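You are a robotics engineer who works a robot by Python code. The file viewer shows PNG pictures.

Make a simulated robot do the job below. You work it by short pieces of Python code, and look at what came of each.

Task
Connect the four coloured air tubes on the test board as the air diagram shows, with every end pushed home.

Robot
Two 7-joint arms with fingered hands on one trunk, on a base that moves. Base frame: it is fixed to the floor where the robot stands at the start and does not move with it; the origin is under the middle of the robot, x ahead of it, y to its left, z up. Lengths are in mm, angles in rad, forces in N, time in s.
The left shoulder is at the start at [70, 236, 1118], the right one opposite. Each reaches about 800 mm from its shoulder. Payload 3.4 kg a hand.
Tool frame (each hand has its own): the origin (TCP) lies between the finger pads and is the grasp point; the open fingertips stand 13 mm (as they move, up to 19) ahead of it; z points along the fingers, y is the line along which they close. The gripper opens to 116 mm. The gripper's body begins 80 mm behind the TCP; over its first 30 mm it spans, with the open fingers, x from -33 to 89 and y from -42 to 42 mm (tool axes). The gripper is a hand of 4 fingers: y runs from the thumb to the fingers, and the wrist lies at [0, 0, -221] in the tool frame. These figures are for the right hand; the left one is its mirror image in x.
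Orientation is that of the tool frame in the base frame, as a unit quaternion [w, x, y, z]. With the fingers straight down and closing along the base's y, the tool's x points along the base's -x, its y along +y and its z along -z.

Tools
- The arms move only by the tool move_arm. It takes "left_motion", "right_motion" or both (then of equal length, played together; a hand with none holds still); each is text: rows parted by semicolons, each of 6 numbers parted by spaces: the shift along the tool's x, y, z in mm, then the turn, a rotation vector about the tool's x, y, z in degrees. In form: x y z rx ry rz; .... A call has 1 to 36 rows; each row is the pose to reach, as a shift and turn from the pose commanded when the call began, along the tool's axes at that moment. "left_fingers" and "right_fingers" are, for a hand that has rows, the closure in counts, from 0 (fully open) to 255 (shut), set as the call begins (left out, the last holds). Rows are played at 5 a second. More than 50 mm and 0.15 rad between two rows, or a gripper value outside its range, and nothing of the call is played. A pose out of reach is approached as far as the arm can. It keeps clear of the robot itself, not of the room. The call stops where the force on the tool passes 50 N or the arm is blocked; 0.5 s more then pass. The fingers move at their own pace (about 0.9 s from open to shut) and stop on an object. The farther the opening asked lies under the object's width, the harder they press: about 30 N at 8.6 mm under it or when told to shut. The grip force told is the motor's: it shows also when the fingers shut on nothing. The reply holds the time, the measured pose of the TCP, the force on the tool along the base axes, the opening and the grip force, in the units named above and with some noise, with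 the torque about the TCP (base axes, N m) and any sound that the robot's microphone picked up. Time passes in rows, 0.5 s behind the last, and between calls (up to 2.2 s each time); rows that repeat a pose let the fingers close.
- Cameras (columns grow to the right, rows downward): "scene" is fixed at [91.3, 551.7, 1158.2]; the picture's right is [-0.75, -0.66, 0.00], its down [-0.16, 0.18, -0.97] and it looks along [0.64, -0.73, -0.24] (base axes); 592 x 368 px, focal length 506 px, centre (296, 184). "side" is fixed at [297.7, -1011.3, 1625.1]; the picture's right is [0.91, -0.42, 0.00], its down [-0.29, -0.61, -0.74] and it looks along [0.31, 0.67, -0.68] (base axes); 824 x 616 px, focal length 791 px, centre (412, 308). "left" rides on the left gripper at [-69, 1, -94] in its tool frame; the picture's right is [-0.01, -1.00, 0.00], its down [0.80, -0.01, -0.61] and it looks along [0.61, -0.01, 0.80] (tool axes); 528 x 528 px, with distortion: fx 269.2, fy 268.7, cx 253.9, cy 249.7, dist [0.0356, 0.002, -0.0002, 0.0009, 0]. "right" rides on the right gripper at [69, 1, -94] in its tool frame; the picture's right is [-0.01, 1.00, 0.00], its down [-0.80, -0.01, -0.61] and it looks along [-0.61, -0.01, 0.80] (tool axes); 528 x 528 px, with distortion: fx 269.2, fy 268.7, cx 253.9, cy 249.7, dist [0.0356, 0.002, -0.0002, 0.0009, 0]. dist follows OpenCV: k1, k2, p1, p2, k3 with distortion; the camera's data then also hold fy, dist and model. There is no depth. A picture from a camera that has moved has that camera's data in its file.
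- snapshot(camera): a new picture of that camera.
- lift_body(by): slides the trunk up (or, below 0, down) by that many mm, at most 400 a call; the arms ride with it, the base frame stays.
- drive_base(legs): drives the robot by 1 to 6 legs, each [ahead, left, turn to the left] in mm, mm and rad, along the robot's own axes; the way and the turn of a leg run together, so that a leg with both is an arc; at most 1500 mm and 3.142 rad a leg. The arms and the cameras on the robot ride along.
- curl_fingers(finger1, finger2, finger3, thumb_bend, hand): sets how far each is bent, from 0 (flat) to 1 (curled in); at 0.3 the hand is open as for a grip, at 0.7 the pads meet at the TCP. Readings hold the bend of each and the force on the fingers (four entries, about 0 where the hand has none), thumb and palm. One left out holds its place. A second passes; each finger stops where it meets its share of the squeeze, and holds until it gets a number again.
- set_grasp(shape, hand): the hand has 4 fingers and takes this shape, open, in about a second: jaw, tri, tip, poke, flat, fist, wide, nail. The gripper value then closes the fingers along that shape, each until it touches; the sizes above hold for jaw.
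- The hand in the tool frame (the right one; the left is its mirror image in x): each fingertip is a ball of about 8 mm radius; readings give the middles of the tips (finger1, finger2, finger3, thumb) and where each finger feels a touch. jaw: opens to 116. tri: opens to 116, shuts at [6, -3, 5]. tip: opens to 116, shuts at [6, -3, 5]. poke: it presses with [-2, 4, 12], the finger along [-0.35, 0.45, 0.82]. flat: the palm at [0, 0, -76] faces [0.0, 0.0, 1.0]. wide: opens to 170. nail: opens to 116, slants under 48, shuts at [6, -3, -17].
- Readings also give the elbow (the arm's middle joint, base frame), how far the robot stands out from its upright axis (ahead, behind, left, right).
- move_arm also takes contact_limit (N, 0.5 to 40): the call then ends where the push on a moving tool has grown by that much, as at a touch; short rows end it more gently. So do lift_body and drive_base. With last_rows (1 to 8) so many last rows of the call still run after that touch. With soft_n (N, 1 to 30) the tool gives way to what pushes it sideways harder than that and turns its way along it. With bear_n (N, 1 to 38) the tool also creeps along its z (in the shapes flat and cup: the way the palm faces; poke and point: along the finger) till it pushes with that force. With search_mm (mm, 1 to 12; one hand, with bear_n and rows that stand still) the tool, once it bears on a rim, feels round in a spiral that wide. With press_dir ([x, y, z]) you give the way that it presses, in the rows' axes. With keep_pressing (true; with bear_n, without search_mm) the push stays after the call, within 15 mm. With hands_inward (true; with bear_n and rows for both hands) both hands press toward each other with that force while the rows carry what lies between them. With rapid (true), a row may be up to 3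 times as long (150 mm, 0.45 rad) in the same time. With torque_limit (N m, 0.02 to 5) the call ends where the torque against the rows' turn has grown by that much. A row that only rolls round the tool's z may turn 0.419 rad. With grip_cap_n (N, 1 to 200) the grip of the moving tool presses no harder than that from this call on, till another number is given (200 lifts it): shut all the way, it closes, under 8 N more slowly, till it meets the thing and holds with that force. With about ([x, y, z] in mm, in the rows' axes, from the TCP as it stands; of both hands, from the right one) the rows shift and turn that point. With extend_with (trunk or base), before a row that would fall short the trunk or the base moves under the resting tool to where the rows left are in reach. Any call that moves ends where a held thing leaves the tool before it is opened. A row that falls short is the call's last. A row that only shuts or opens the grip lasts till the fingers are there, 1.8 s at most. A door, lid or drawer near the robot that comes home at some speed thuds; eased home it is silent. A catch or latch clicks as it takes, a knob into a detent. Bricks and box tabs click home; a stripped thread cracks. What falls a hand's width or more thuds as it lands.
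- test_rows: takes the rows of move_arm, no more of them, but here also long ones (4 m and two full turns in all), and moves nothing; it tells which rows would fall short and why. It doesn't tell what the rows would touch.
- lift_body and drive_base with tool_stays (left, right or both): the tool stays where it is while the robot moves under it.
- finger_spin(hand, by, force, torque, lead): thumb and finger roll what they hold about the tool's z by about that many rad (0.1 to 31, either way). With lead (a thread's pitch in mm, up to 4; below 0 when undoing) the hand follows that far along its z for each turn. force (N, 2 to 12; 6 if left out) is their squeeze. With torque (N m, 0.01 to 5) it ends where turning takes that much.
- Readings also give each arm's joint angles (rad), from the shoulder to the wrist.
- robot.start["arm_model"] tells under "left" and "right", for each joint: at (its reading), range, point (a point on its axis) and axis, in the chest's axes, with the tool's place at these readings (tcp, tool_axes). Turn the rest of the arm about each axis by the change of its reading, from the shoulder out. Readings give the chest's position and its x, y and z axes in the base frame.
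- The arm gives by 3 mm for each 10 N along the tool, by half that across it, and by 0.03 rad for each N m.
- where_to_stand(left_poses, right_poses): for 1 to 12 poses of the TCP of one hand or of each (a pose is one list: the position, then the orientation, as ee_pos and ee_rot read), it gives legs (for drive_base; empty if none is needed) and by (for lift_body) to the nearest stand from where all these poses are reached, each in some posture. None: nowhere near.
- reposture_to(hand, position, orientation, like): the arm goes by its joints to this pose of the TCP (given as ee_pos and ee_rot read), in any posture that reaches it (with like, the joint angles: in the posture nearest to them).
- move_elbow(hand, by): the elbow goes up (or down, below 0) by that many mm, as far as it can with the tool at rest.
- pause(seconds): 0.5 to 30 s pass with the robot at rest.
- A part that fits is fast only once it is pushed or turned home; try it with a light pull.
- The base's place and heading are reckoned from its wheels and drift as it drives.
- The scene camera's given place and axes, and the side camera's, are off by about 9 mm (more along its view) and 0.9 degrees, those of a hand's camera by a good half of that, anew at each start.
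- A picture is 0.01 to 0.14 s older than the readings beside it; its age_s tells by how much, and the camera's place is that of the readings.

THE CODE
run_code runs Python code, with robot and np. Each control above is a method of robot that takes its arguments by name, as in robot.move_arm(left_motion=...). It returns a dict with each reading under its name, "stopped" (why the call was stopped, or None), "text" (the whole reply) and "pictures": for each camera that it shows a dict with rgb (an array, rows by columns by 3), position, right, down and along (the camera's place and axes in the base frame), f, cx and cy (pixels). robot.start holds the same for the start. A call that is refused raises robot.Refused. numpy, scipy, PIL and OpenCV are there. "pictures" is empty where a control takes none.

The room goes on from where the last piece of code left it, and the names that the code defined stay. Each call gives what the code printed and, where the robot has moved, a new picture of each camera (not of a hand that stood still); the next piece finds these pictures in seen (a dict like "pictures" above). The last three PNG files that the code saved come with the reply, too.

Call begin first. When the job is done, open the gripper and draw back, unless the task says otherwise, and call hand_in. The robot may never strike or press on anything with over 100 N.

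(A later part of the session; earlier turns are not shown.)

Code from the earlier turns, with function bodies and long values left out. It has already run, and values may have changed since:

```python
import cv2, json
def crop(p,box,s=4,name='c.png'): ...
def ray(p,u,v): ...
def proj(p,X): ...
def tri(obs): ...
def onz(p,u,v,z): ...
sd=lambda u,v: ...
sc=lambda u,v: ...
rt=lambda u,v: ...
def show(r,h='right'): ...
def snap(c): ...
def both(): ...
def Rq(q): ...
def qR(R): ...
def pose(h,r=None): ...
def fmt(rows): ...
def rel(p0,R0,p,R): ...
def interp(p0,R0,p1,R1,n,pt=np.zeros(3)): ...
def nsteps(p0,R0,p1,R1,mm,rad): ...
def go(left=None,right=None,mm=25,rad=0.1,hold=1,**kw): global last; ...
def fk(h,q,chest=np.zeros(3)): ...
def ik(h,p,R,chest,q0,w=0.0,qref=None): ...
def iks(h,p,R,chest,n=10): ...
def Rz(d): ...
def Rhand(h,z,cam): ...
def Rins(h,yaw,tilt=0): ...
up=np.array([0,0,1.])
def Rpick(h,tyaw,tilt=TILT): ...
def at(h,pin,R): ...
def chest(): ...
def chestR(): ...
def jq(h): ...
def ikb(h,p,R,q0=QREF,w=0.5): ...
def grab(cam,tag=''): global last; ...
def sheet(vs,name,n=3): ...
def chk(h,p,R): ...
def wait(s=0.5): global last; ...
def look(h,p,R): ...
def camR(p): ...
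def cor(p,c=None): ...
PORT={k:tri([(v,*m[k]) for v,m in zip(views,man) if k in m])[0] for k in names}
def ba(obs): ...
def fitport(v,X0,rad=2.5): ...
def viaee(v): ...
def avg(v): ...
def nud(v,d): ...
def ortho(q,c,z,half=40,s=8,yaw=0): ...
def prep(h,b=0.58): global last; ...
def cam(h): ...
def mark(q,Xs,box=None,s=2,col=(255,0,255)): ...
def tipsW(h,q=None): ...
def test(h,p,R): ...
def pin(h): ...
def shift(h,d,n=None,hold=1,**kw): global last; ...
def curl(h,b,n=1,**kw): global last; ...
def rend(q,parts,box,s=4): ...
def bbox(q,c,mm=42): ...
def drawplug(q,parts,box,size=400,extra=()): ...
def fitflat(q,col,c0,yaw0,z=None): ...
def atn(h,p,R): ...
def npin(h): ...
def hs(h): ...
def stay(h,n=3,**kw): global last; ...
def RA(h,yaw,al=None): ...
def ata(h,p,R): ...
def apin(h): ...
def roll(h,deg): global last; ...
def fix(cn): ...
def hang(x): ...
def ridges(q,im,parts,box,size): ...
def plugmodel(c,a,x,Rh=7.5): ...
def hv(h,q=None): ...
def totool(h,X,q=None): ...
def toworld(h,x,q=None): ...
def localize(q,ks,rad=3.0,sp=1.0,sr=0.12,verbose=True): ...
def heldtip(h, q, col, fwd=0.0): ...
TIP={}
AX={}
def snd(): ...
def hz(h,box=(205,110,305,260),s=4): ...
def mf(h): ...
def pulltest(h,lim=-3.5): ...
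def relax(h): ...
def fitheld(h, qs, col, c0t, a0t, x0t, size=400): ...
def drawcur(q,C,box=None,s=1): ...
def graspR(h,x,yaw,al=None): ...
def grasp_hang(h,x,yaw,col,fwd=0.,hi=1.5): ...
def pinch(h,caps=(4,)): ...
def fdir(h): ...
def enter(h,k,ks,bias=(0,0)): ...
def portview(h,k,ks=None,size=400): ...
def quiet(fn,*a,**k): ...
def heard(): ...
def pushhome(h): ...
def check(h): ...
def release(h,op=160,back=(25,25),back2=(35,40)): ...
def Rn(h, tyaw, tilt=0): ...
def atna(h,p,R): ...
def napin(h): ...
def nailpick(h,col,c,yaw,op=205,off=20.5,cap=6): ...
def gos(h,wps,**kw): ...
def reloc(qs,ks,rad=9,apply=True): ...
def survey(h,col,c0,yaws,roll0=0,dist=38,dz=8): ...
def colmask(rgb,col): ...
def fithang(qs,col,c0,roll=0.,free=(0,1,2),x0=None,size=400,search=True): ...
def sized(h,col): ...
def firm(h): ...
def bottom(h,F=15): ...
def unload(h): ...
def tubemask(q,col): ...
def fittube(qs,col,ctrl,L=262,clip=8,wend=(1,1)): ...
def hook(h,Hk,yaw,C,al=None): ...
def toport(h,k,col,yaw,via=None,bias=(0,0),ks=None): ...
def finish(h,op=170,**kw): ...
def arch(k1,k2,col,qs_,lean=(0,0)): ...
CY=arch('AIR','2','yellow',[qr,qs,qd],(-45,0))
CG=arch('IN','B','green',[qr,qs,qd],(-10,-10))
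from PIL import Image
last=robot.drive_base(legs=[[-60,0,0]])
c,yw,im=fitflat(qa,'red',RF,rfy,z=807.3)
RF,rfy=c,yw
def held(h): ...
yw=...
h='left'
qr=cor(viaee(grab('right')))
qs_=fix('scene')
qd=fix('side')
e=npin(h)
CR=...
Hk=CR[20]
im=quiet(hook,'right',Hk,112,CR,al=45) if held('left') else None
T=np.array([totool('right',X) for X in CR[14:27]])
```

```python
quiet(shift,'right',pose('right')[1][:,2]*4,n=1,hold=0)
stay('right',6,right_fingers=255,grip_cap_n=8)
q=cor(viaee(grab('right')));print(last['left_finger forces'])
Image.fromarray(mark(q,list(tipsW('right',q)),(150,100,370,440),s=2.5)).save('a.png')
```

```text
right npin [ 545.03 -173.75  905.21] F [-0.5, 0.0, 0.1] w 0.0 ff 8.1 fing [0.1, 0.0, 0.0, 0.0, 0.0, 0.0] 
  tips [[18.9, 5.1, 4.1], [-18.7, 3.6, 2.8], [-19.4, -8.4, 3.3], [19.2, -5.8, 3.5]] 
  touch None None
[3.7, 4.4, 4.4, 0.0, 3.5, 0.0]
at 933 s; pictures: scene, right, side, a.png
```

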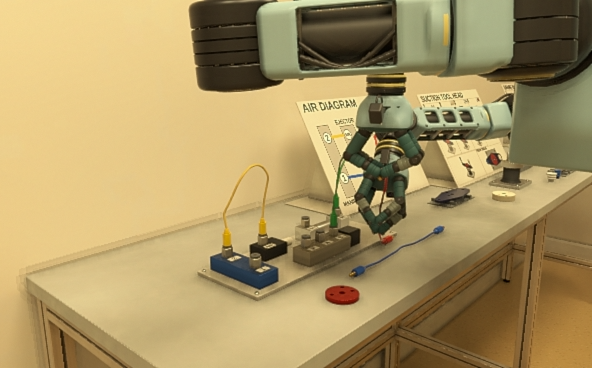

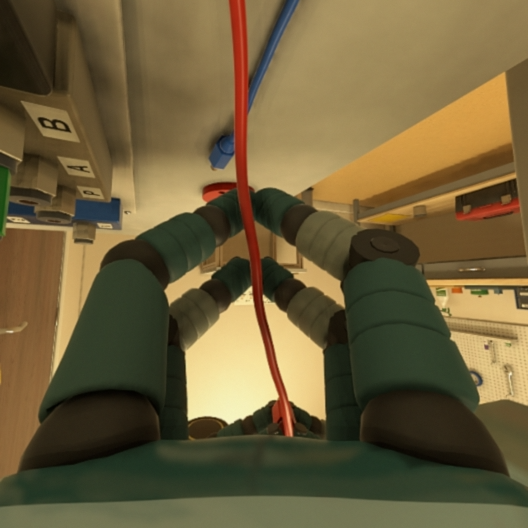

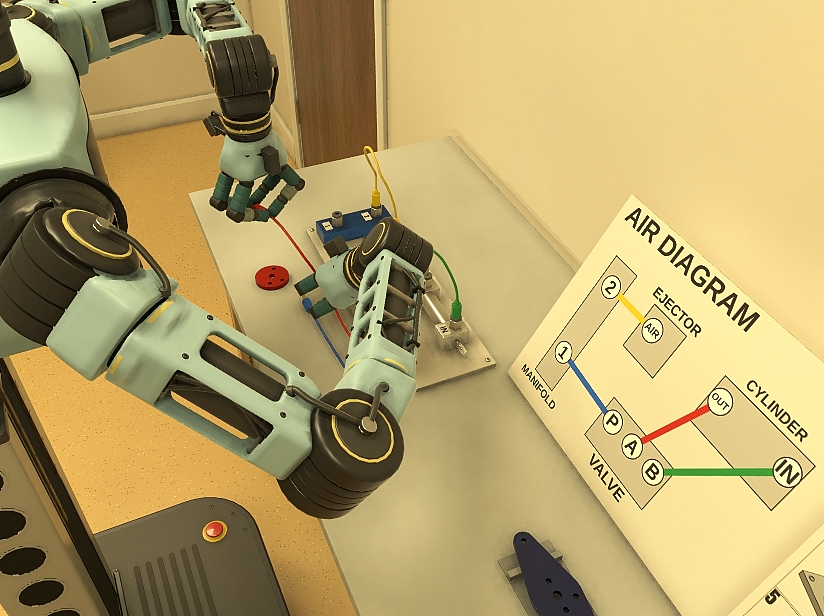

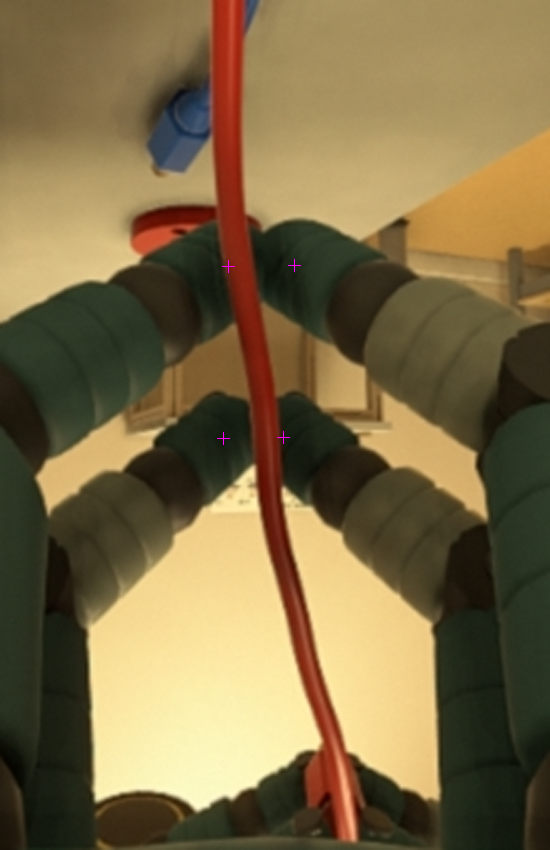

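```python
def hookB(h='right'):
    p,R=pose(h);return p+R@[-19 if h=='right' else 19,0,4]
def atB(p,R,h='right'): return np.array(p,float)-R@[-19 if h=='right' else 19,0,4],R
fw=Rz(112)@[1,0,0];HB=hookB();RL_=Rn('left',112,0)
arc=lambda B,a,r=108: B+r*(fw*np.cos(np.radians(a))+up*np.sin(np.radians(a)))
for a in (40,15,-15):
    quiet(gos,'left',[atn('left',arc(HB,a),RL_)],mm=12,hold=0);print(a,npin('left'),last['left_finger forces'],last['stopped'])
i0=grab('right')['rgb']
B2=np.array([556,-205,1000.])
quiet(go,left=atn('left',arc(B2,-22,106),RL_),right=atB(B2,RA('right',112,25)),mm=9,hold=0);print(hookB(),npin('left'),last['left_finger forces'],last['stopped'])
quiet(gos,'left',[atn('left',arc(B2,-40,104),RL_),atn('left',arc(B2,-56,102),RL_)],mm=10,hold=0);print(npin('left'),last['left_finger forces'],last['stopped'])
i1=grab('right')['rgb']
Image.fromarray(np.hstack([i0,i1])).save('a.png')
```

```text
40 [508.78 -83.56 959.87] [3.5, 4.4, 4.3, 0.1, 3.4, 0.1] None
15 [500.76 -63.23 917.73] [3.4, 4.3, 4.2, 0.1, 3.4, 0.0] None
-15 [500.33 -63.62 860.63] [3.0, 4.5, 4.1, 0.1, 3.2, 0.0] None
[ 556.37 -205.98  999.08] [ 519.61 -112.32  962.59] [0.1, 4.6, 4.5, 0.0, 0.0, 0.0] None
[ 534.5  -150.95  915.27] [0.0, 5.3, 5.3, 0.0, 0.1, 0.1] None
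at 944 s; pictures: scene, right, left, side, a.png
```

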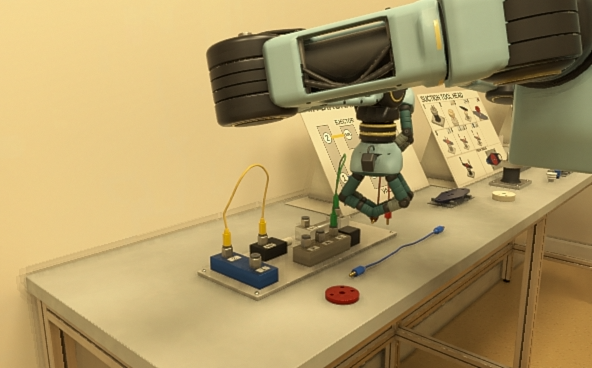

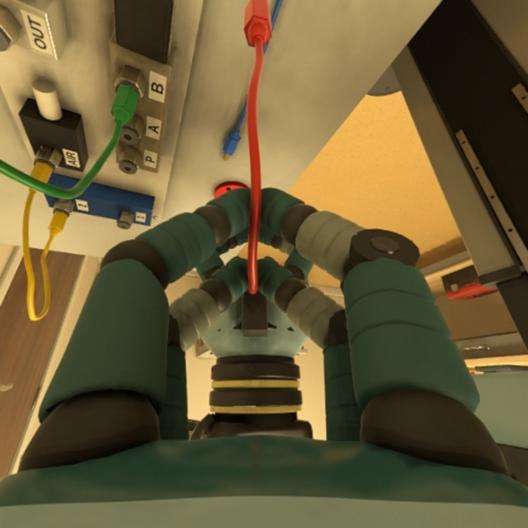

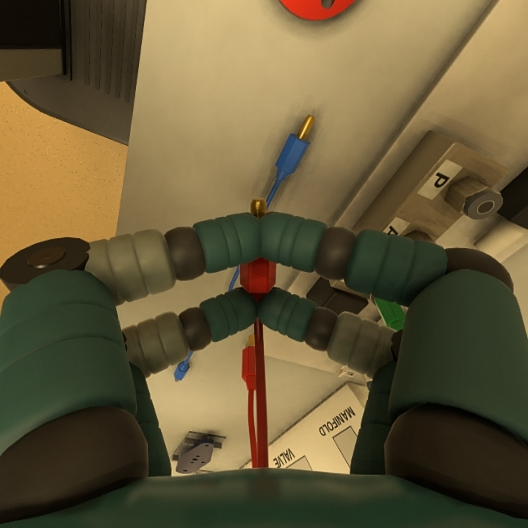

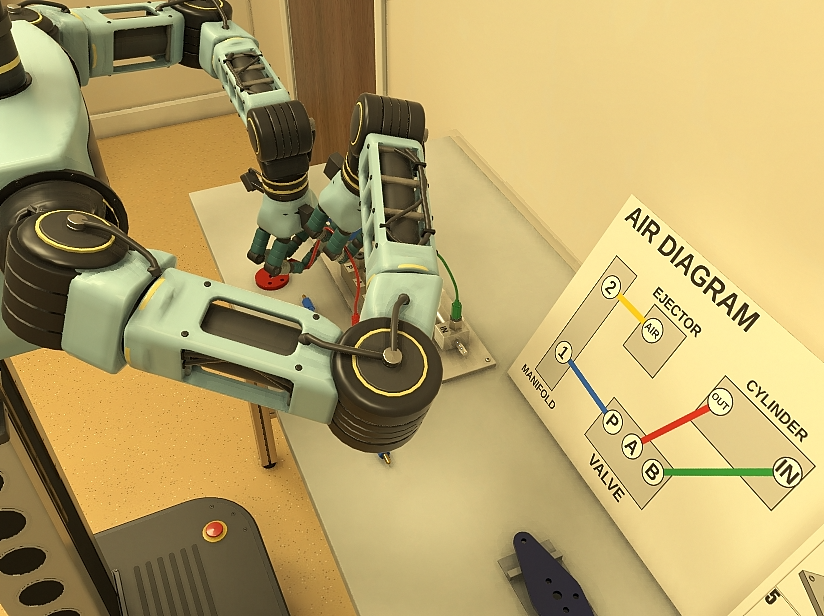

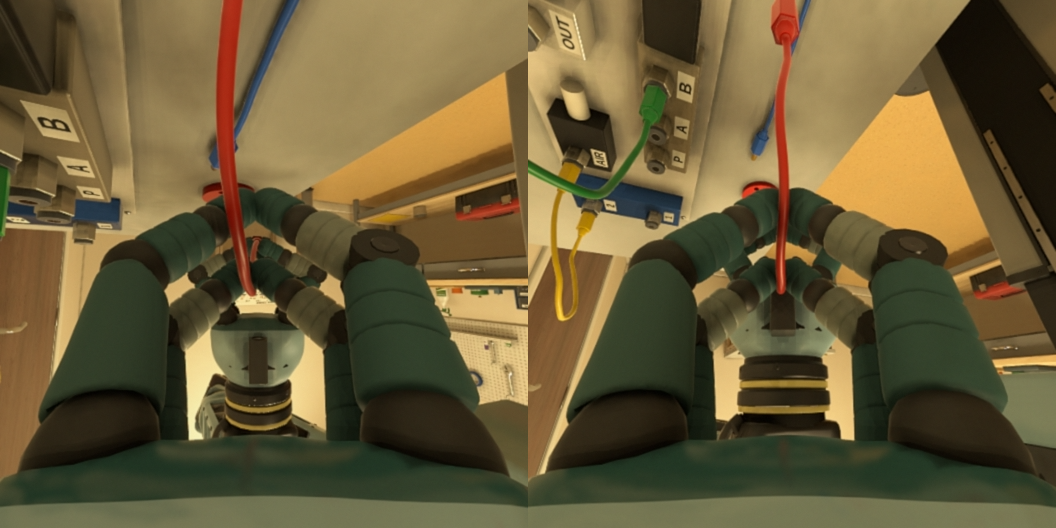

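```python
quiet(stay,'left',5,left_fingers=170)
quiet(shift,'left',fw*70+[0,0,15],n=7)
last=robot.set_grasp(shape='jaw',hand='left')
quiet(stay,'left',3,left_fingers=150)
wait(6)
ql=cam('left');qr=cam('right');qs_=fix('scene');qd=fix('side')
Image.fromarray(np.hstack([ql['rgb'],qr['rgb']])).save('a.png')
Image.fromarray(mark(qs_,[],(300,100,480,280),4)).save('b.png')
```

```text
at 958 s; pictures: scene, left, side, a.png, b.png
```

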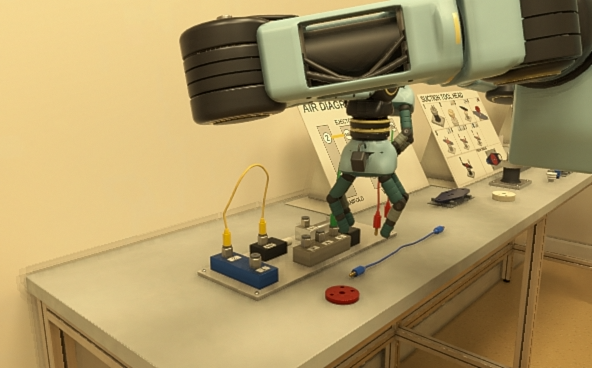

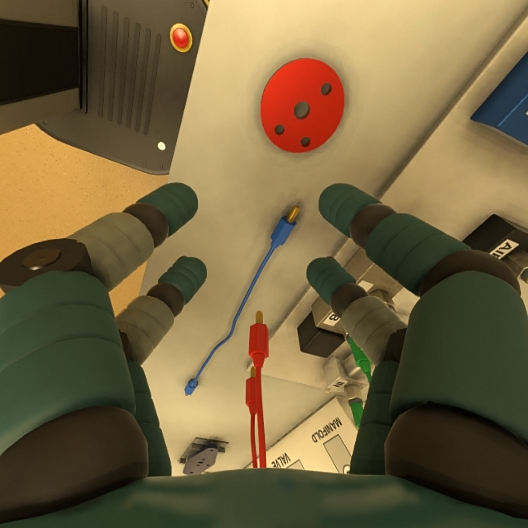

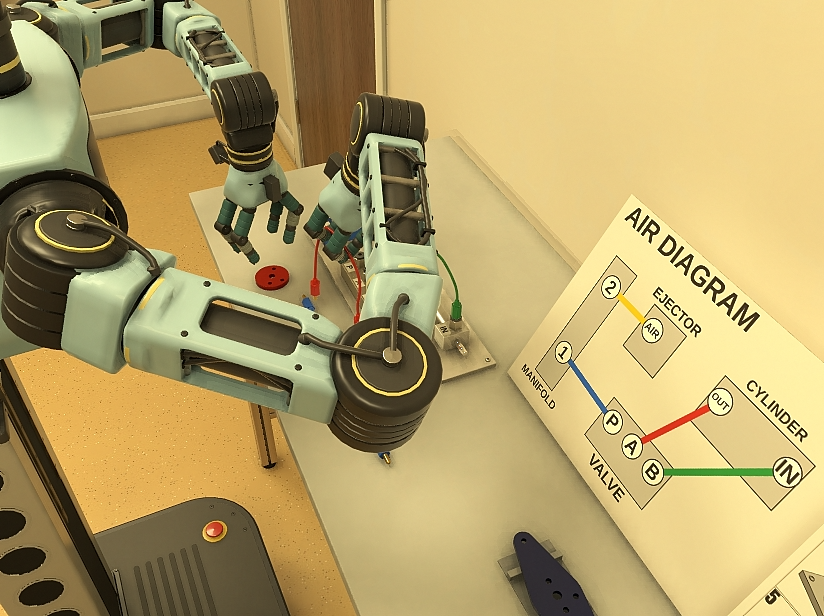

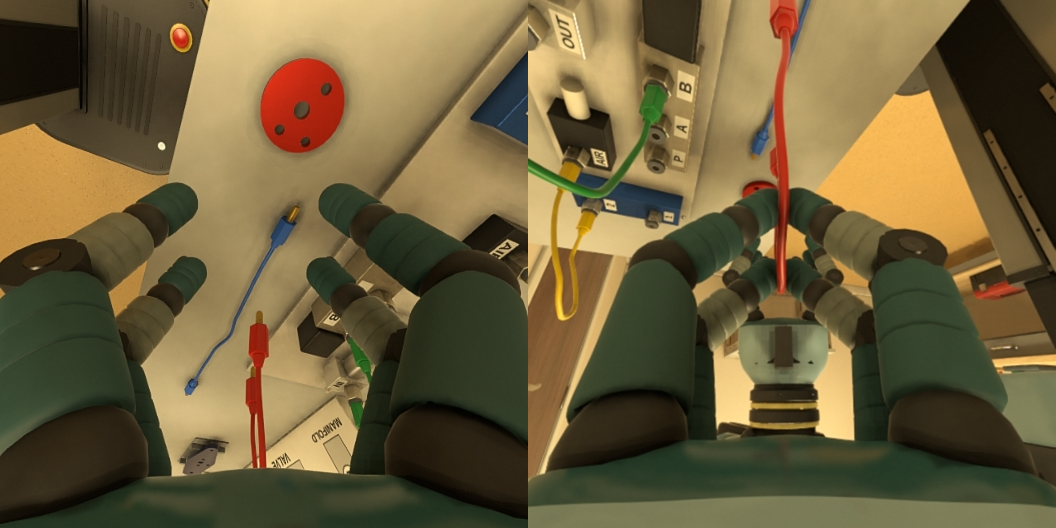

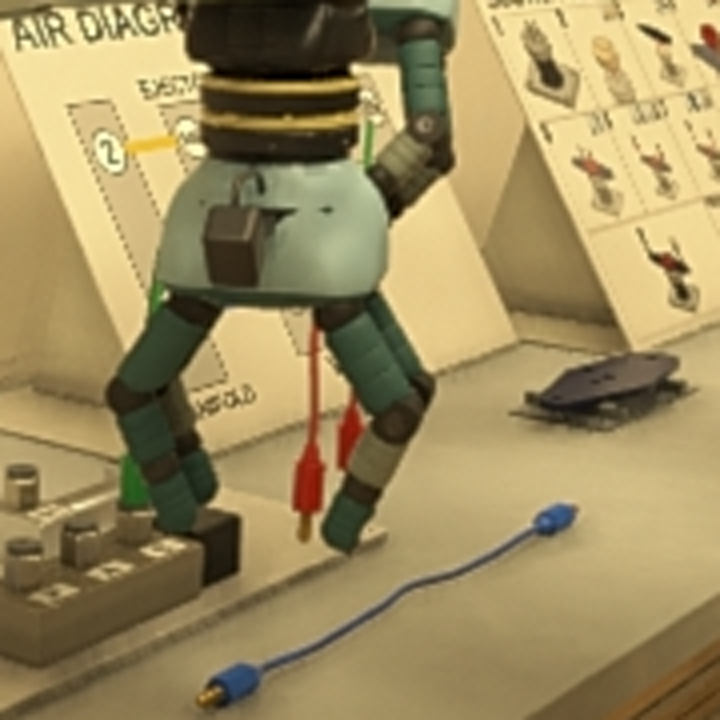

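```python
Xf,e=tri([(ql,259,341),(qs_,377,220.5),(qd,315,288)]);print(Xf,e)
Xb,e=tri([(ql,253,392),(qs_,387.5,209),(qr,255,12)]);print(Xb,e)
print(pose('right')[0],hookB(),apin('right'),jq('right'),jq('left'),chest())
def ikat(h,p,R,dbase):
    return ikb(h,np.array(p,float)-dbase,R,q0=jq(h))[:3]
for db in ([0,0,0],[45,0,0],[45,30,0]):
    print(db)
    for p,yw in [((720,-150,1165),0),((758,-178,990),0),((748,-151,990),40),((716,-136,990),90),((690,-146,990),130)]:
        print(' R',p,yw,ikat('right',p,RA('right',yw,5),db))
    for p,yw in [((680,-150,1020),-55),(PORT['OUT']+[0,0,12],-55),((640,-100,900),-50),(PORT['A']+[0,0,12],-45)]:
        print(' L',p,yw,ikat('left',*ata('left',p,RA('left',yw)),db))
```

```text
[ 544.63 -169.24  886.8 ] [1.89 2.36 1.67]
[ 576.83 -258.17  880.82] [3.48 3.48 0.51]
[ 563.9 -222.9  996.3] [ 556.77 -205.37 1000.63] [ 569.66 -237.15  984.25] [ 1.2   0.71 -1.15  2.02  1.67 -1.52 -2.26] [ 1.37  0.81 -1.59  2.35  1.35 -1.55 -1.22] [ 190.8 -184.5 1189.7]
[0, 0, 0]
 R (720, -150, 1165) 0 (array([ 1.79, -0.13, -1.13,  0.8 ,  1.36, -1.96, -0.65]), np.float64(0.011165350308962506), np.float64(0.04382828214981904))
 R (758, -178, 990) 0 (array([ 1.46,  0.02, -1.29,  0.97,  1.25, -1.68, -0.67]), np.float64(0.008157490467581525), np.float64(0.3261718660422197))
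 R (748, -151, 990) 40 (array([ 1.46, -0.01, -1.29,  0.95,  1.3 , -1.65, -1.34]), np.float64(0.009807702404177785), np.float64(0.3577821813188016))
 R (716, -136, 990) 90 (array([ 1.45,  0.01, -1.29,  1.05,  1.37, -1.67, -2.13]), np.float64(0.010125236567681047), np.float64(0.33245226039909404))
 R (690, -146, 990) 130 (array([ 1.43,  0.06, -1.29,  1.16,  1.42, -1.73, -2.76]), np.float64(0.009991988899616642), np.float64(0.23706931951303556))
 L (680, -150, 1020) -55 (array([ 1.28,  0.75, -1.2 ,  2.  ,  1.28, -1.13, -1.32]), np.float64(0.005453499095619638), np.float64(0.5119074288903414))
 L [ 715.69 -177.7   868.1 ] -55 (array([ 1.23,  0.61, -1.58,  1.7 ,  1.12, -0.73, -1.34]), np.float64(0.008073721021750685), np.float64(0.8149288859671804))
 L (640, -100, 900) -50 (array([ 1.16,  1.  , -1.5 ,  2.17,  0.97, -0.82, -1.15]), np.float64(0.005889168295146817), np.float64(0.3398317341314723))
 L [ 641.46 -131.24  867.79] -45 (array([ 1.26,  0.85, -1.71,  2.11,  0.73, -0.8 , -0.81]), np.float64(0.004224325756990801), np.float64(0.39925317043762476))
[45, 0, 0]
 R (720, -150, 1165) 0 (array([ 1.75, -0.01, -1.14,  1.13,  1.47, -2.  , -0.43]), np.float64(0.006568934606566367), np.float64(0.010000000000160103))
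 R (758, -178, 990) 0 (array([ 1.43,  0.14, -1.31,  1.28,  1.29, -1.72, -0.49]), np.float64(0.005204958994809696), np.float64(0.2887614102377767))
 R (748, -151, 990) 40 (array([ 1.44,  0.11, -1.31,  1.26,  1.33, -1.68, -1.16]), np.float64(0.006450536857567296), np.float64(0.33029602068205466))
 R (716, -136, 990) 90 (array([ 1.42,  0.11, -1.31,  1.33,  1.4 , -1.69, -1.95]), np.float64(0.007385617008036577), np.float64(0.3183074626721958))
 R (690, -146, 990) 130 (array([ 1.41,  0.15, -1.3 ,  1.42,  1.45, -1.74, -2.6 ]), np.float64(0.007867401735579578), np.float64(0.2699432088979481))
 L (680, -150, 1020) -55 (array([ 1.27,  0.83, -1.21,  2.19,  1.24, -1.14, -1.19]), np.float64(0.004925627623586578), np.float64(0.3277232113808961))
 L [ 715.69 -177.7   868.1 ] -55 (array([ 1.31,  0.68, -1.71,  1.89,  0.98, -0.7 , -1.11]), np.float64(0.006772149694739466), np.float64(0.6211128400017709))
 L (640, -100, 900) -50 (array([ 1.13,  1.08, -1.52,  2.34,  0.84, -0.85, -1.03]), np.float64(0.004963823613453548), np.float64(0.17204192529222206))
 L [ 641.46 -131.24  867.79] -45 (array([ 1.21,  0.91, -1.71,  2.27,  0.59, -0.87, -0.71]), np.float64(0.003215411140565606), np.float64(0.24075327283551662))
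[45, 30, 0]
 R (720, -150, 1165) 0 (array([ 1.75,  0.1 , -1.16,  1.24,  1.52, -2.  , -0.42]), np.float64(0.00579121639050894), np.float64(0.010000000000000231))
 R (758, -178, 990) 0 (array([ 1.42,  0.25, -1.3 ,  1.37,  1.3 , -1.72, -0.5 ]), np.float64(0.004680925118177678), np.float64(0.2828214678292944))
 R (748, -151, 990) 40 (array([ 1.43,  0.21, -1.31,  1.35,  1.34, -1.68, -1.16]), np.float64(0.00583294807743436), np.float64(0.32302426747825885))
 R (716, -136, 990) 90 (array([ 1.41,  0.21, -1.3 ,  1.42,  1.41, -1.7 , -1.96]), np.float64(0.006808066744599257), np.float64(0.3096813930483395))
 R (690, -146, 990) 130 (array([ 1.39,  0.25, -1.29,  1.51,  1.46, -1.75, -2.61]), np.float64(0.007390860331058289), np.float64(0.26034090341951566))
 L (680, -150, 1020) -55 (array([ 1.33,  0.73, -1.28,  2.14,  1.2 , -1.14, -1.12]), np.float64(0.004673672461900982), np.float64(0.3705591031279174))
 L [ 715.69 -177.7   868.1 ] -55 (array([ 1.35,  0.57, -1.75,  1.84,  0.95, -0.7 , -1.01]), np.float64(0.006374005771696052), np.float64(0.6708051947756506))
 L (640, -100, 900) -50 (array([ 1.21,  0.96, -1.6 ,  2.31,  0.78, -0.88, -0.9 ]), np.float64(0.004226969265253085), np.float64(0.20049364468810582))
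 L [ 641.46 -131.24  867.79] -45 (array([ 1.26,  0.78, -1.77,  2.23,  0.57, -0.91, -0.6 ]), np.float64(0.0027520847937889743), np.float64(0.2837047268250532))
at 958 s; pictures: none, as the robot has not moved
```

```python
def spheres(h,p,R,yt=5):
    S=[]
    for x in (19,-19):
        for s in (1,-1):
            K=np.array([[x,s*yt,4,8],[x,s*(yt*.9+16),-14,9],[x,s*(yt*.55+34),-38,11],[x,s*30,-80,12]])
            for a,b in zip(K[:-1],K[1:]): S+= [a+(b-a)*t for t in (0,.33,.66)]
    S+=[[0,10,-105,33],[0,-10,-105,33],[0,0,-140,32],[0,0,-175,36],[0,0,-221,55],[72,0,-100,22],[50,0,-115,10],[-42,0,-120,14]]
    for x in (22,-22):
        for y in (30,-30): S.append([x,y,-90,12])
    S=np.array(S,float)
    if h=='left':S[:,0]*=-1
    return np.c_[p+S[:,:3]@R.T,S[:,3]]
def gap(A,B): return (np.linalg.norm(A[:,None,:3]-B[None,:,:3],axis=2)-A[:,None,3]-B[None,:,3]).min()
def tubeS(C):
    return np.c_[C,np.full(len(C),2.2)]
def plugS(k): return np.array([np.r_[PORT[k]+[0,0,z],r] for z,r in ((-5,9),(3,7.5),(10,7.5),(17,7.5),(25,5))])
print(np.shape(CY),np.shape(CG))
OB={'yel':np.vstack([tubeS(CY),plugS('AIR'),plugS('2')]),'grn':np.vstack([tubeS(CG),plugS('B'),plugS('IN')])}
for yw in (-45,-50,-55,-60,-65):
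    print('OUT',yw,[[ '%s %.0f'%(k,min(gap(spheres('left',*ata('left',PORT['OUT']+[0,0,z],RA('left',yw)),yt),o) for z in (11,30,60,90,120))) for k,o in OB.items()] for yt in (13,20)])
for yw in (-30,-40,-45,-50,-55,-60):
    print('A',yw,[[ '%s %.0f'%(k,min(gap(spheres('left',*ata('left',PORT['A']+[0,0,z],RA('left',yw)),yt),o) for z in (11,30,50))) for k,o in OB.items()] for yt in (13,20)])
X=PORT['OUT']+[0,0,11]
for al in (5,15,25):
    for ps in (-20,0,20,40):
        R=RA('right',ps,al);hk=ata('right',X+Rz(ps)@[26,0,0]+[0,0,100],R);Sh=spheres('right',*hk)
        print(al,ps,['%.0f'%gap(Sh,spheres('left',*ata('left',X,RA('left',yw)),26)) for yw in (-85,-55,-25)],'grn %.0f yel %.0f'%(gap(Sh,OB['grn']),gap(Sh,OB['yel'])),'ik %.1f %.2f'%ikb('right',*hk,q0=jq('right'))[1:3],'high %.1f %.2f'%ikb('right',hk[0]+[-25,20,160],R,q0=jq('right'))[1:3])
```

```text
(41, 3) (41, 3)
OUT -45 [['yel 45', 'grn 6'], ['yel 45', 'grn 5']]
OUT -50 [['yel 42', 'grn 8'], ['yel 42', 'grn 7']]
OUT -55 [['yel 35', 'grn 10'], ['yel 35', 'grn 7']]
OUT -60 [['yel 26', 'grn 12'], ['yel 26', 'grn 9']]
OUT -65 [['yel 17', 'grn 13'], ['yel 17', 'grn 9']]
A -30 [['yel 45', 'grn -1'], ['yel 41', 'grn -7']]
A -40 [['yel 45', 'grn -0'], ['yel 41', 'grn -4']]
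A -45 [['yel 46', 'grn -0'], ['yel 42', 'grn -4']]
A -50 [['yel 45', 'grn 1'], ['yel 41', 'grn -3']]
A -55 [['yel 42', 'grn 0'], ['yel 38', 'grn -4']]
A -60 [['yel 40', 'grn -0'], ['yel 36', 'grn -4']]
5 -20 ['8', '21', '19'] grn 51 yel 107 ik 0.0 0.32 high 0.0 0.06
5 0 ['1', '12', '23'] grn 65 yel 95 ik 0.0 0.36 high 0.0 0.10
5 20 ['-10', '4', '17'] grn 69 yel 86 ik 0.0 0.38 high 0.0 0.12
5 40 ['-19', '-4', '8'] grn 68 yel 73 ik 0.0 0.38 high 0.0 0.13
15 -20 ['6', '16', '2'] grn 47 yel 102 ik 0.0 0.36 high 0.0 0.10
15 0 ['-6', '10', '9'] grn 58 yel 92 ik 0.0 0.45 high 0.0 0.18
15 20 ['-16', '-0', '14'] grn 53 yel 86 ik 0.0 0.51 high 0.0 0.23
15 40 ['-20', '-11', '6'] grn 50 yel 77 ik 0.0 0.54 high 0.0 0.26
25 -20 ['-2', '6', '-16'] grn 42 yel 97 ik 0.0 0.38 high 0.0 0.13
25 0 ['-13', '3', '-4'] grn 45 yel 89 ik 0.0 0.52 high 0.0 0.25
25 20 ['-20', '-7', '7'] grn 36 yel 86 ik 0.0 0.64 high 0.0 0.35
25 40 ['-15', '-18', '-2'] grn 33 yel 81 ik 0.0 0.71 high 0.0 0.41
at 958 s; pictures: none, as the robot has not moved
```

```python
last=robot.lift_body(by=50);print(chest(),last['stopped'])
h='right'
ok=gos(h,[(np.array([570,-230,1150.]),RA(h,100,12)),(np.array([640,-215,1150.]),RA(h,40,6)),(np.array([744,-170,1145.]),RA(h,-20,5))],mm=7,rad=.045)
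print(jq(h));wait(8)
qs_=fix('scene');qd=fix('side');qr=cam('right')
Image.fromarray(qr['rgb']).save('a.png')
```

```text
[ 191.5 -183.7 1237.9] None
right at [ 569.7 -229.3 1150.3] err [-0.3  0.7  0.3] rot err 0.16 F [-0.1, 0.6, 0.2] w 0.0 stop None
right at [ 639.4 -215.1 1149.5] err [-0.6 -0.1 -0.5] rot err 0.41 F [0.1, -0.8, -0.4] w 0.0 stop None
right at [ 744.2 -170.8 1145.9] err [ 0.2 -0.8  0.9] rot err 0.09 F [0.6, 1.0, -0.5] w 0.0 stop None
[ 1.75 -0.02 -1.4   0.9   1.52 -1.78 -0.3 ]
at 983 s; pictures: scene, right, left, side, a.png
```

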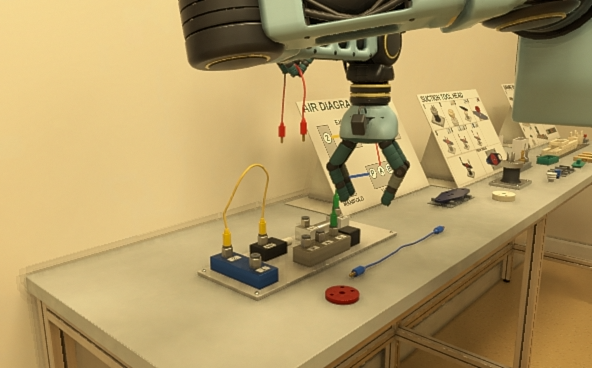

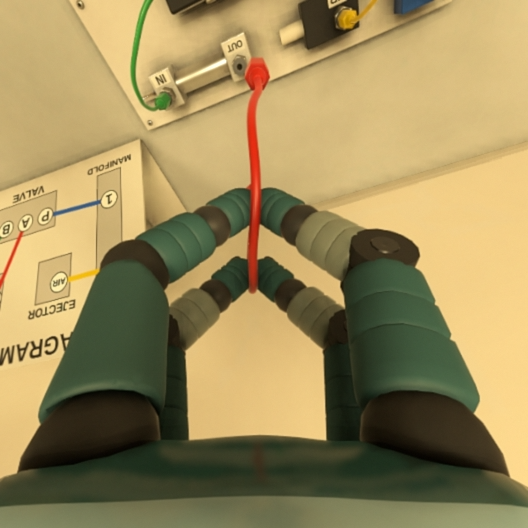

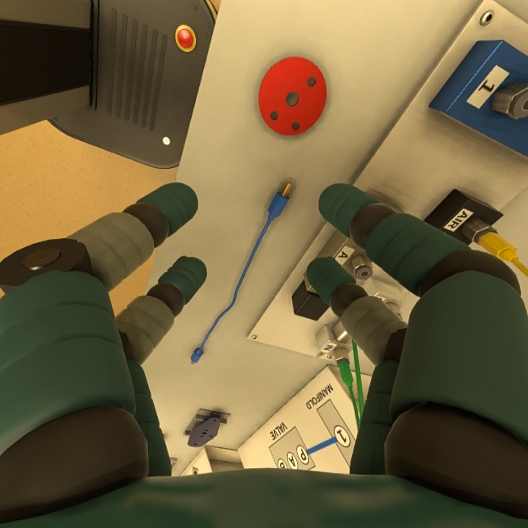

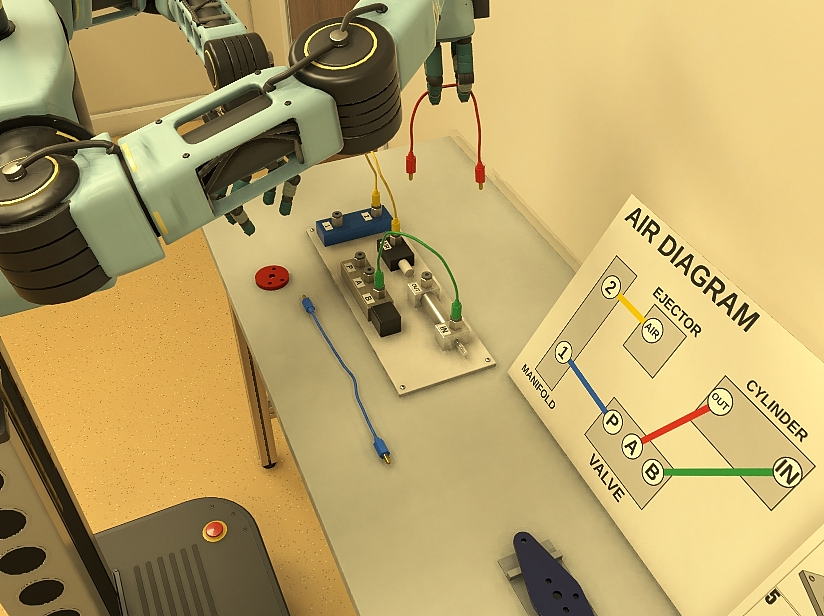

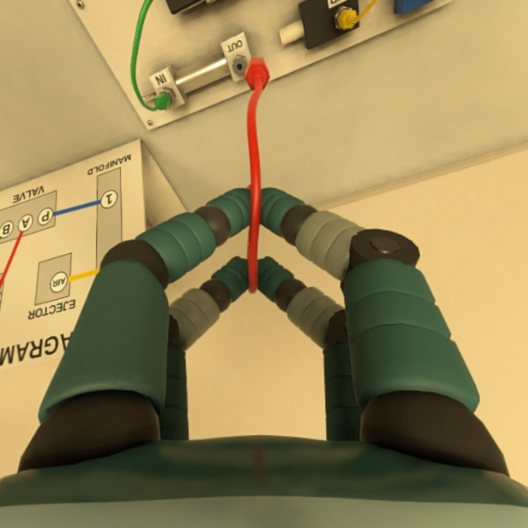

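```python
X,e=tri([(qr,258,71),(qs_,303,128),(qd,410.5,166)]);print(X,e)
X2,e=tri([(qs_,281.5,131),(qd,480,174)]);print(X2,e)
oth={'left':'right','right':'left'}
def yt_(h): return abs(np.array(last[h+'_fingertips'])[:,1]).mean()
def pathgap(h,tgt,yt=None,n=12,frm=None):
    O=dict(OB);O['hand']=spheres(oth[h],*pose(oth[h]),yt_(oth[h]));yt=yt or yt_(h)
    W=interp(*(frm or pose(h)),np.array(tgt[0],float),tgt[1],n)
    return {k:round(min(gap(spheres(h,*w,yt),o) for w in W)) for k,o in O.items()}
tg=[ata('left',X-Rz(yw)@[38,0,0]+[0,0,8],RA('left',yw)) for yw in (-72,-28)]
g1=pathgap('left',tg[0],30);g2=pathgap('left',tg[1],30,frm=tg[0]);print(g1,g2)
if min(min(g1.values()),min(g2.values()))>12:
    x,Q2,im=survey('left','red',X,[-72,-28]);Image.fromarray(im).save('a.png')
    qr=cam('right');Image.fromarray(drawplug(qr,[],bbox(qr,x[:3],20),400)).save('b.png')
```

```text
[ 700.56 -151.74 1038.95] [0.94 2.44 1.97]
[ 790.27 -188.5  1022.52] [0.81 0.81]
{'yel': 60, 'grn': 87, 'hand': 45} {'yel': 83, 'grn': 74, 'hand': 34}
plug [ 701.46 -152.82 1039.5    -0.87    0.72    0.  ] [ 1.36  0.76 -1.39  2.19  0.9  -1.27 -0.6 ]
at 990 s; pictures: scene, left, side, a.png, b.png
```

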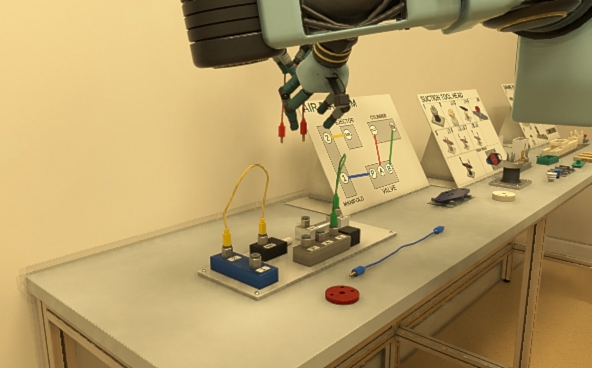

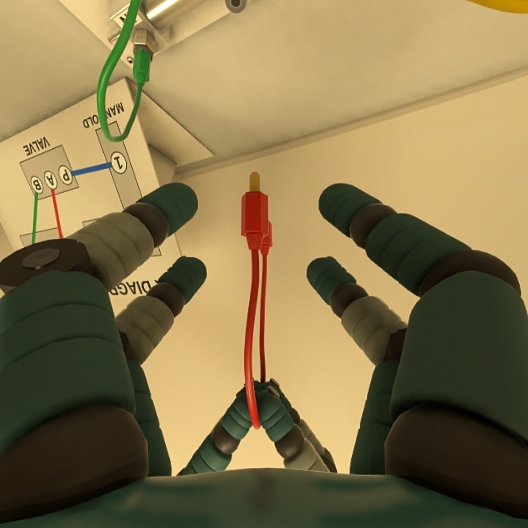

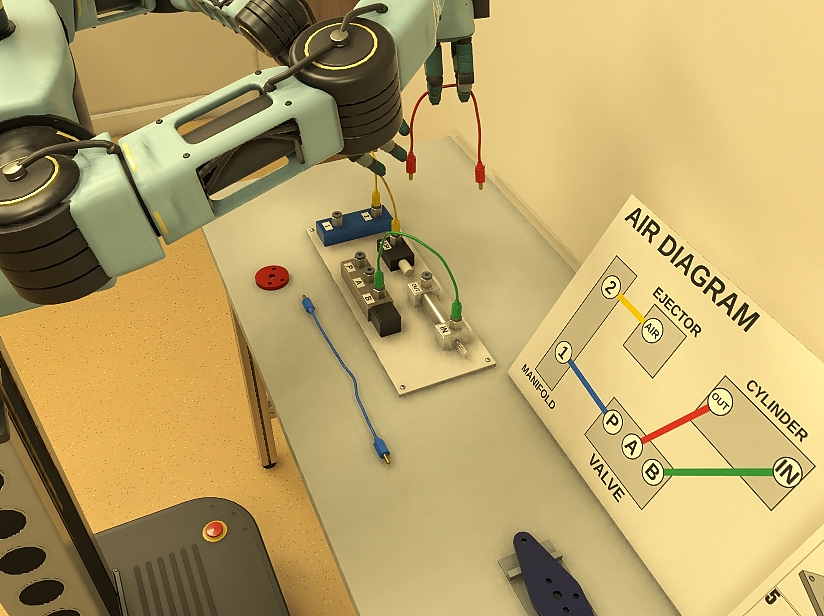

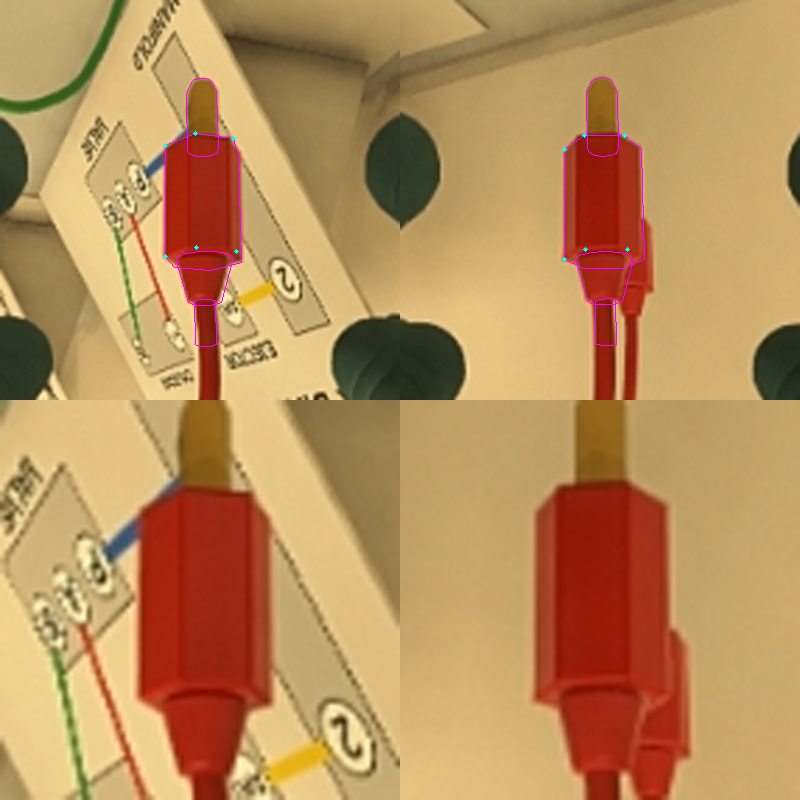

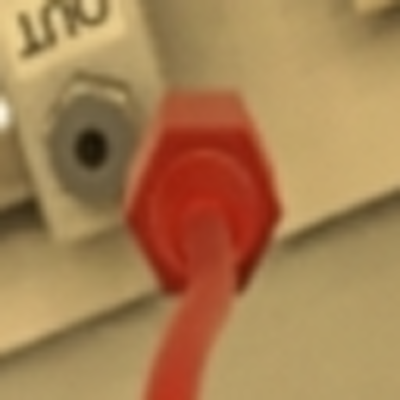

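```python
x,im0=fithang(Q2,'red',None,x0=np.r_[x[:5],-51],free=(0,1,2,3,4),search=False);print(x)
print(pathgap('left',ata('left',x[:3],RA('left',-51)),26))
im1=quiet(grasp_hang,'left',x,-51,'red',fwd=-1.5,hi=1.0);print(apin('left')-x[:3],last['stopped'])
i2=sized('left','red')
quiet(pinch,'left');hs('left');i3=hv('left')
Image.fromarray(np.hstack([cv2.resize(im1,(480,480)),i2,i3])).save('a.png')
```

```text
[ 701.66 -153.2  1039.31   -1.33    0.34  -51.  ]
{'yel': 89, 'grn': 69, 'hand': 25}
[-2.26 -0.4  -0.74] None
size depth 2.6, along 1.0, side 0.1
left npin [ 708.89 -164.43 1080.17] F [-0.8, 0.8, -0.2] w 5.5 ff 3.8 fing [4.1, 0.0, 0.0, 0.1, 4.2, 0.0] 
  tips [[-19.4, 14.4, 4.8], [19.2, 6.4, 4.2], [18.8, -5.9, 4.0], [-18.9, -10.7, 4.6]] 
  touch [[-18.8, 7.3, 5.3], None, None, [-17.4, -5.1, 4.9]] None
at 998 s; pictures: scene, left, side, a.png
```

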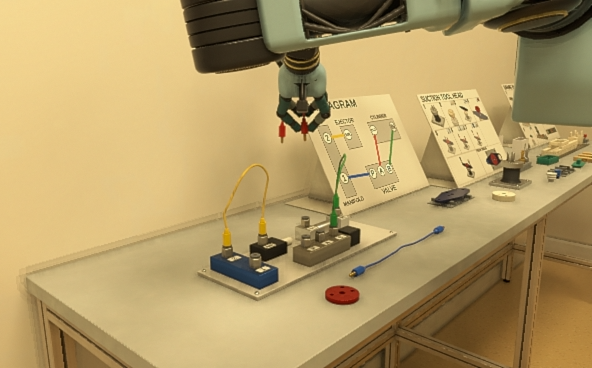

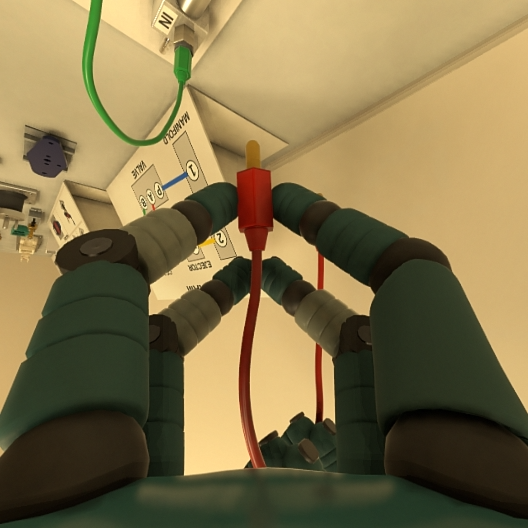

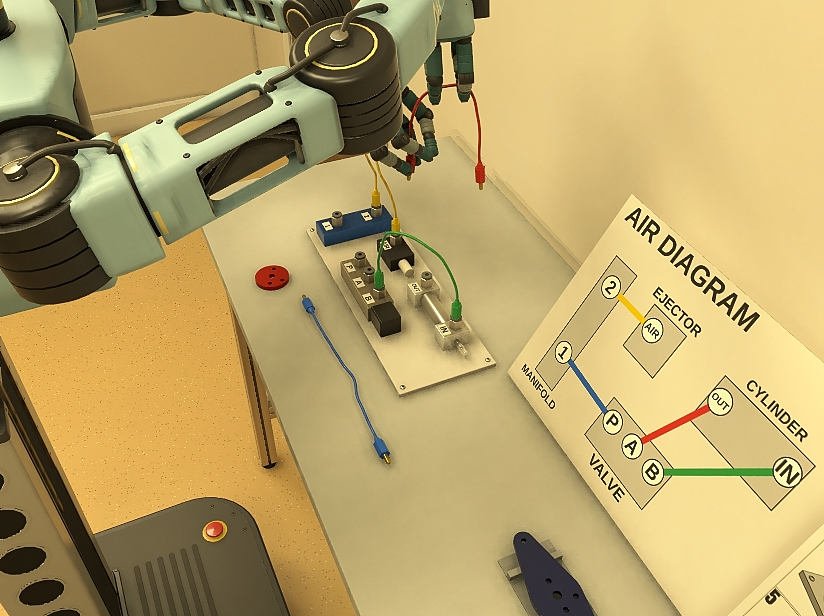

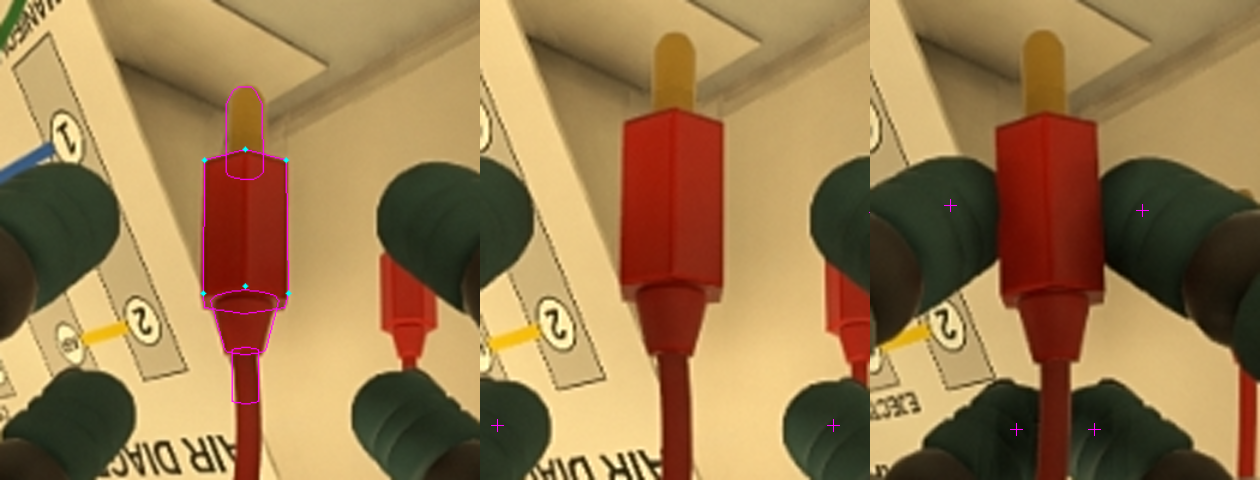

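```python
i0=hz('left',(215,130,295,260),6)
ok=firm('left');wait(1.5);hs('left');i1=hz('left',(215,130,295,260),6)
Image.fromarray(np.hstack([i0,i1])).save('a.png')
```

```text
left grip [11.2, 0.0, 0.0, 0.1, 11.2, 0.0] [-19.9, 13.5, 5.5] [-18.9, -8.9, 3.5] None
left npin [ 708.89 -164.43 1080.17] F [-0.4, -0.2, -0.3] w 4.7 ff 11.7 fing [11.2, 0.0, 0.1, 0.1, 11.2, 0.0] 
  tips [[-19.9, 13.5, 5.5], [18.3, 4.7, 3.3], [19.0, -5.0, 3.4], [-18.9, -8.9, 3.5]] 
  touch [[-18.7, 7.7, 4.7], None, None, [-18.2, -5.0, 2.8]] None
at 1003 s; pictures: scene, side, a.png
```

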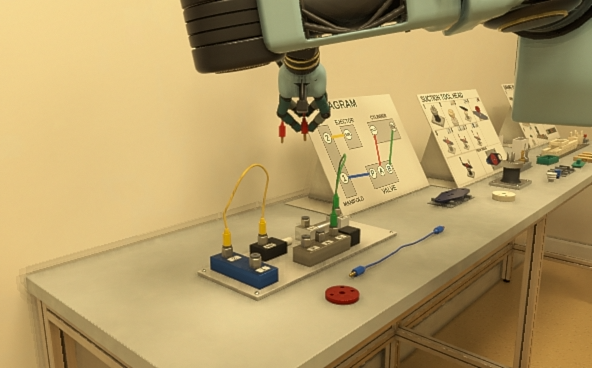

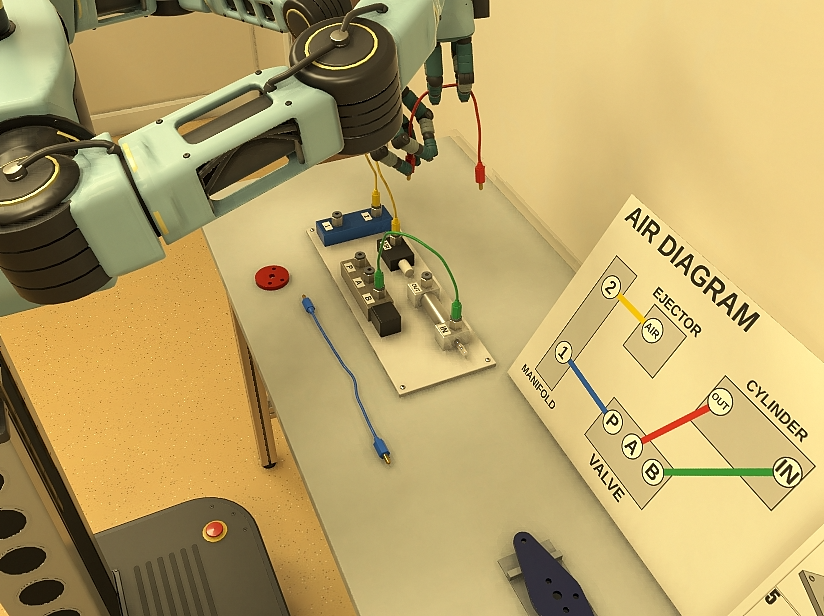

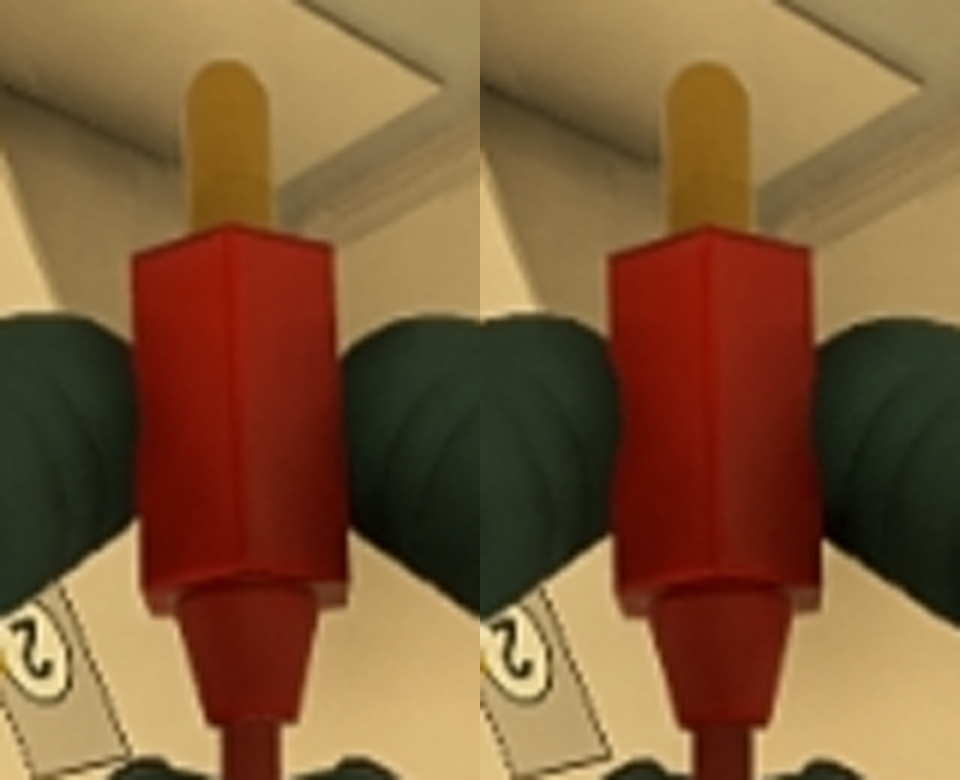

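```python
k='OUT';RW=RA('left',-56);RH=RA('right',-20,5);offH=np.array([52,-26,101.])
p1=np.r_[PORT[k][:2],1030];p2=PORT[k]+[0,0,48]
for p in (p1,p2): print(test('left',*ata('left',p,RW))[:60],test('right',p+offH,RH)[:60])
print(pathgap('left',ata('left',p2,RW),13,frm=ata('left',p1,RW)),gap(spheres('right',p2+offH,RH),spheres('left',*ata('left',p2,RW),13)))
go(left=ata('left',p1,RW),right=(p1+offH,RH),mm=6,rad=.03)
go(left=ata('left',p2,RW),right=(p2+offH,RH),mm=7)
q=cam('left');TIP['left'],AX['left'],im0=heldtip('left',q,'red');print(TIP['left'],last['left_finger forces'])
quiet(go,left=(PORT[k]+[0,0,10]-RW@TIP['left'],RW),right=(p2+offH-[0,0,14],RH),mm=4)
i1,e=portview('left',k,[k],600)
Image.fromarray(np.hstack([cv2.resize(im0,(600,600)),i1])).save('a.png')
```

```text
every row is in reach
left fingertips at the last pose, as n every row is in reach
right fingertips at the last pose, as 
every row is in reach
left fingertips at the last pose, as n every row is in reach
right fingertips at the last pose, as 
{'yel': 34, 'grn': 11, 'hand': 9} 29.398793199546347
left at [ 724.  -186.8 1046. ] err [1.79 0.57 0.34] rot err 0.19 F [0.9, -0.3, -0.6] w 4.7 stop None
right at [ 767.5 -204.  1131.2] err [-0.19 -0.3   0.2 ] rot err 0.14 F [0.4, -0.2, -0.3] w 0.0 stop None
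left at [ 721.8 -186.1  917.7] err [-0.41  1.27 -2.06] rot err 0.24 F [0.8, -0.7, 0.0] w 4.7 stop None
right at [ 768.5 -203.8 1004.4] err [ 0.81 -0.1  -0.7 ] rot err 0.53 F [0.0, 1.1, -0.8] w 0.0 stop None
held: lateral, up, lean [-1.84  1.22 -1.6 ]
[-34.96   2.55  23.44] [11.4, 0.0, 0.0, 0.1, 11.5, 0.1]
tip-port (fwd,left,up) [ 0.42 -0.64 10.06] nudge [-1.38 -0.29 -0.28]
at 1012 s; pictures: scene, right, left, side, a.png
```

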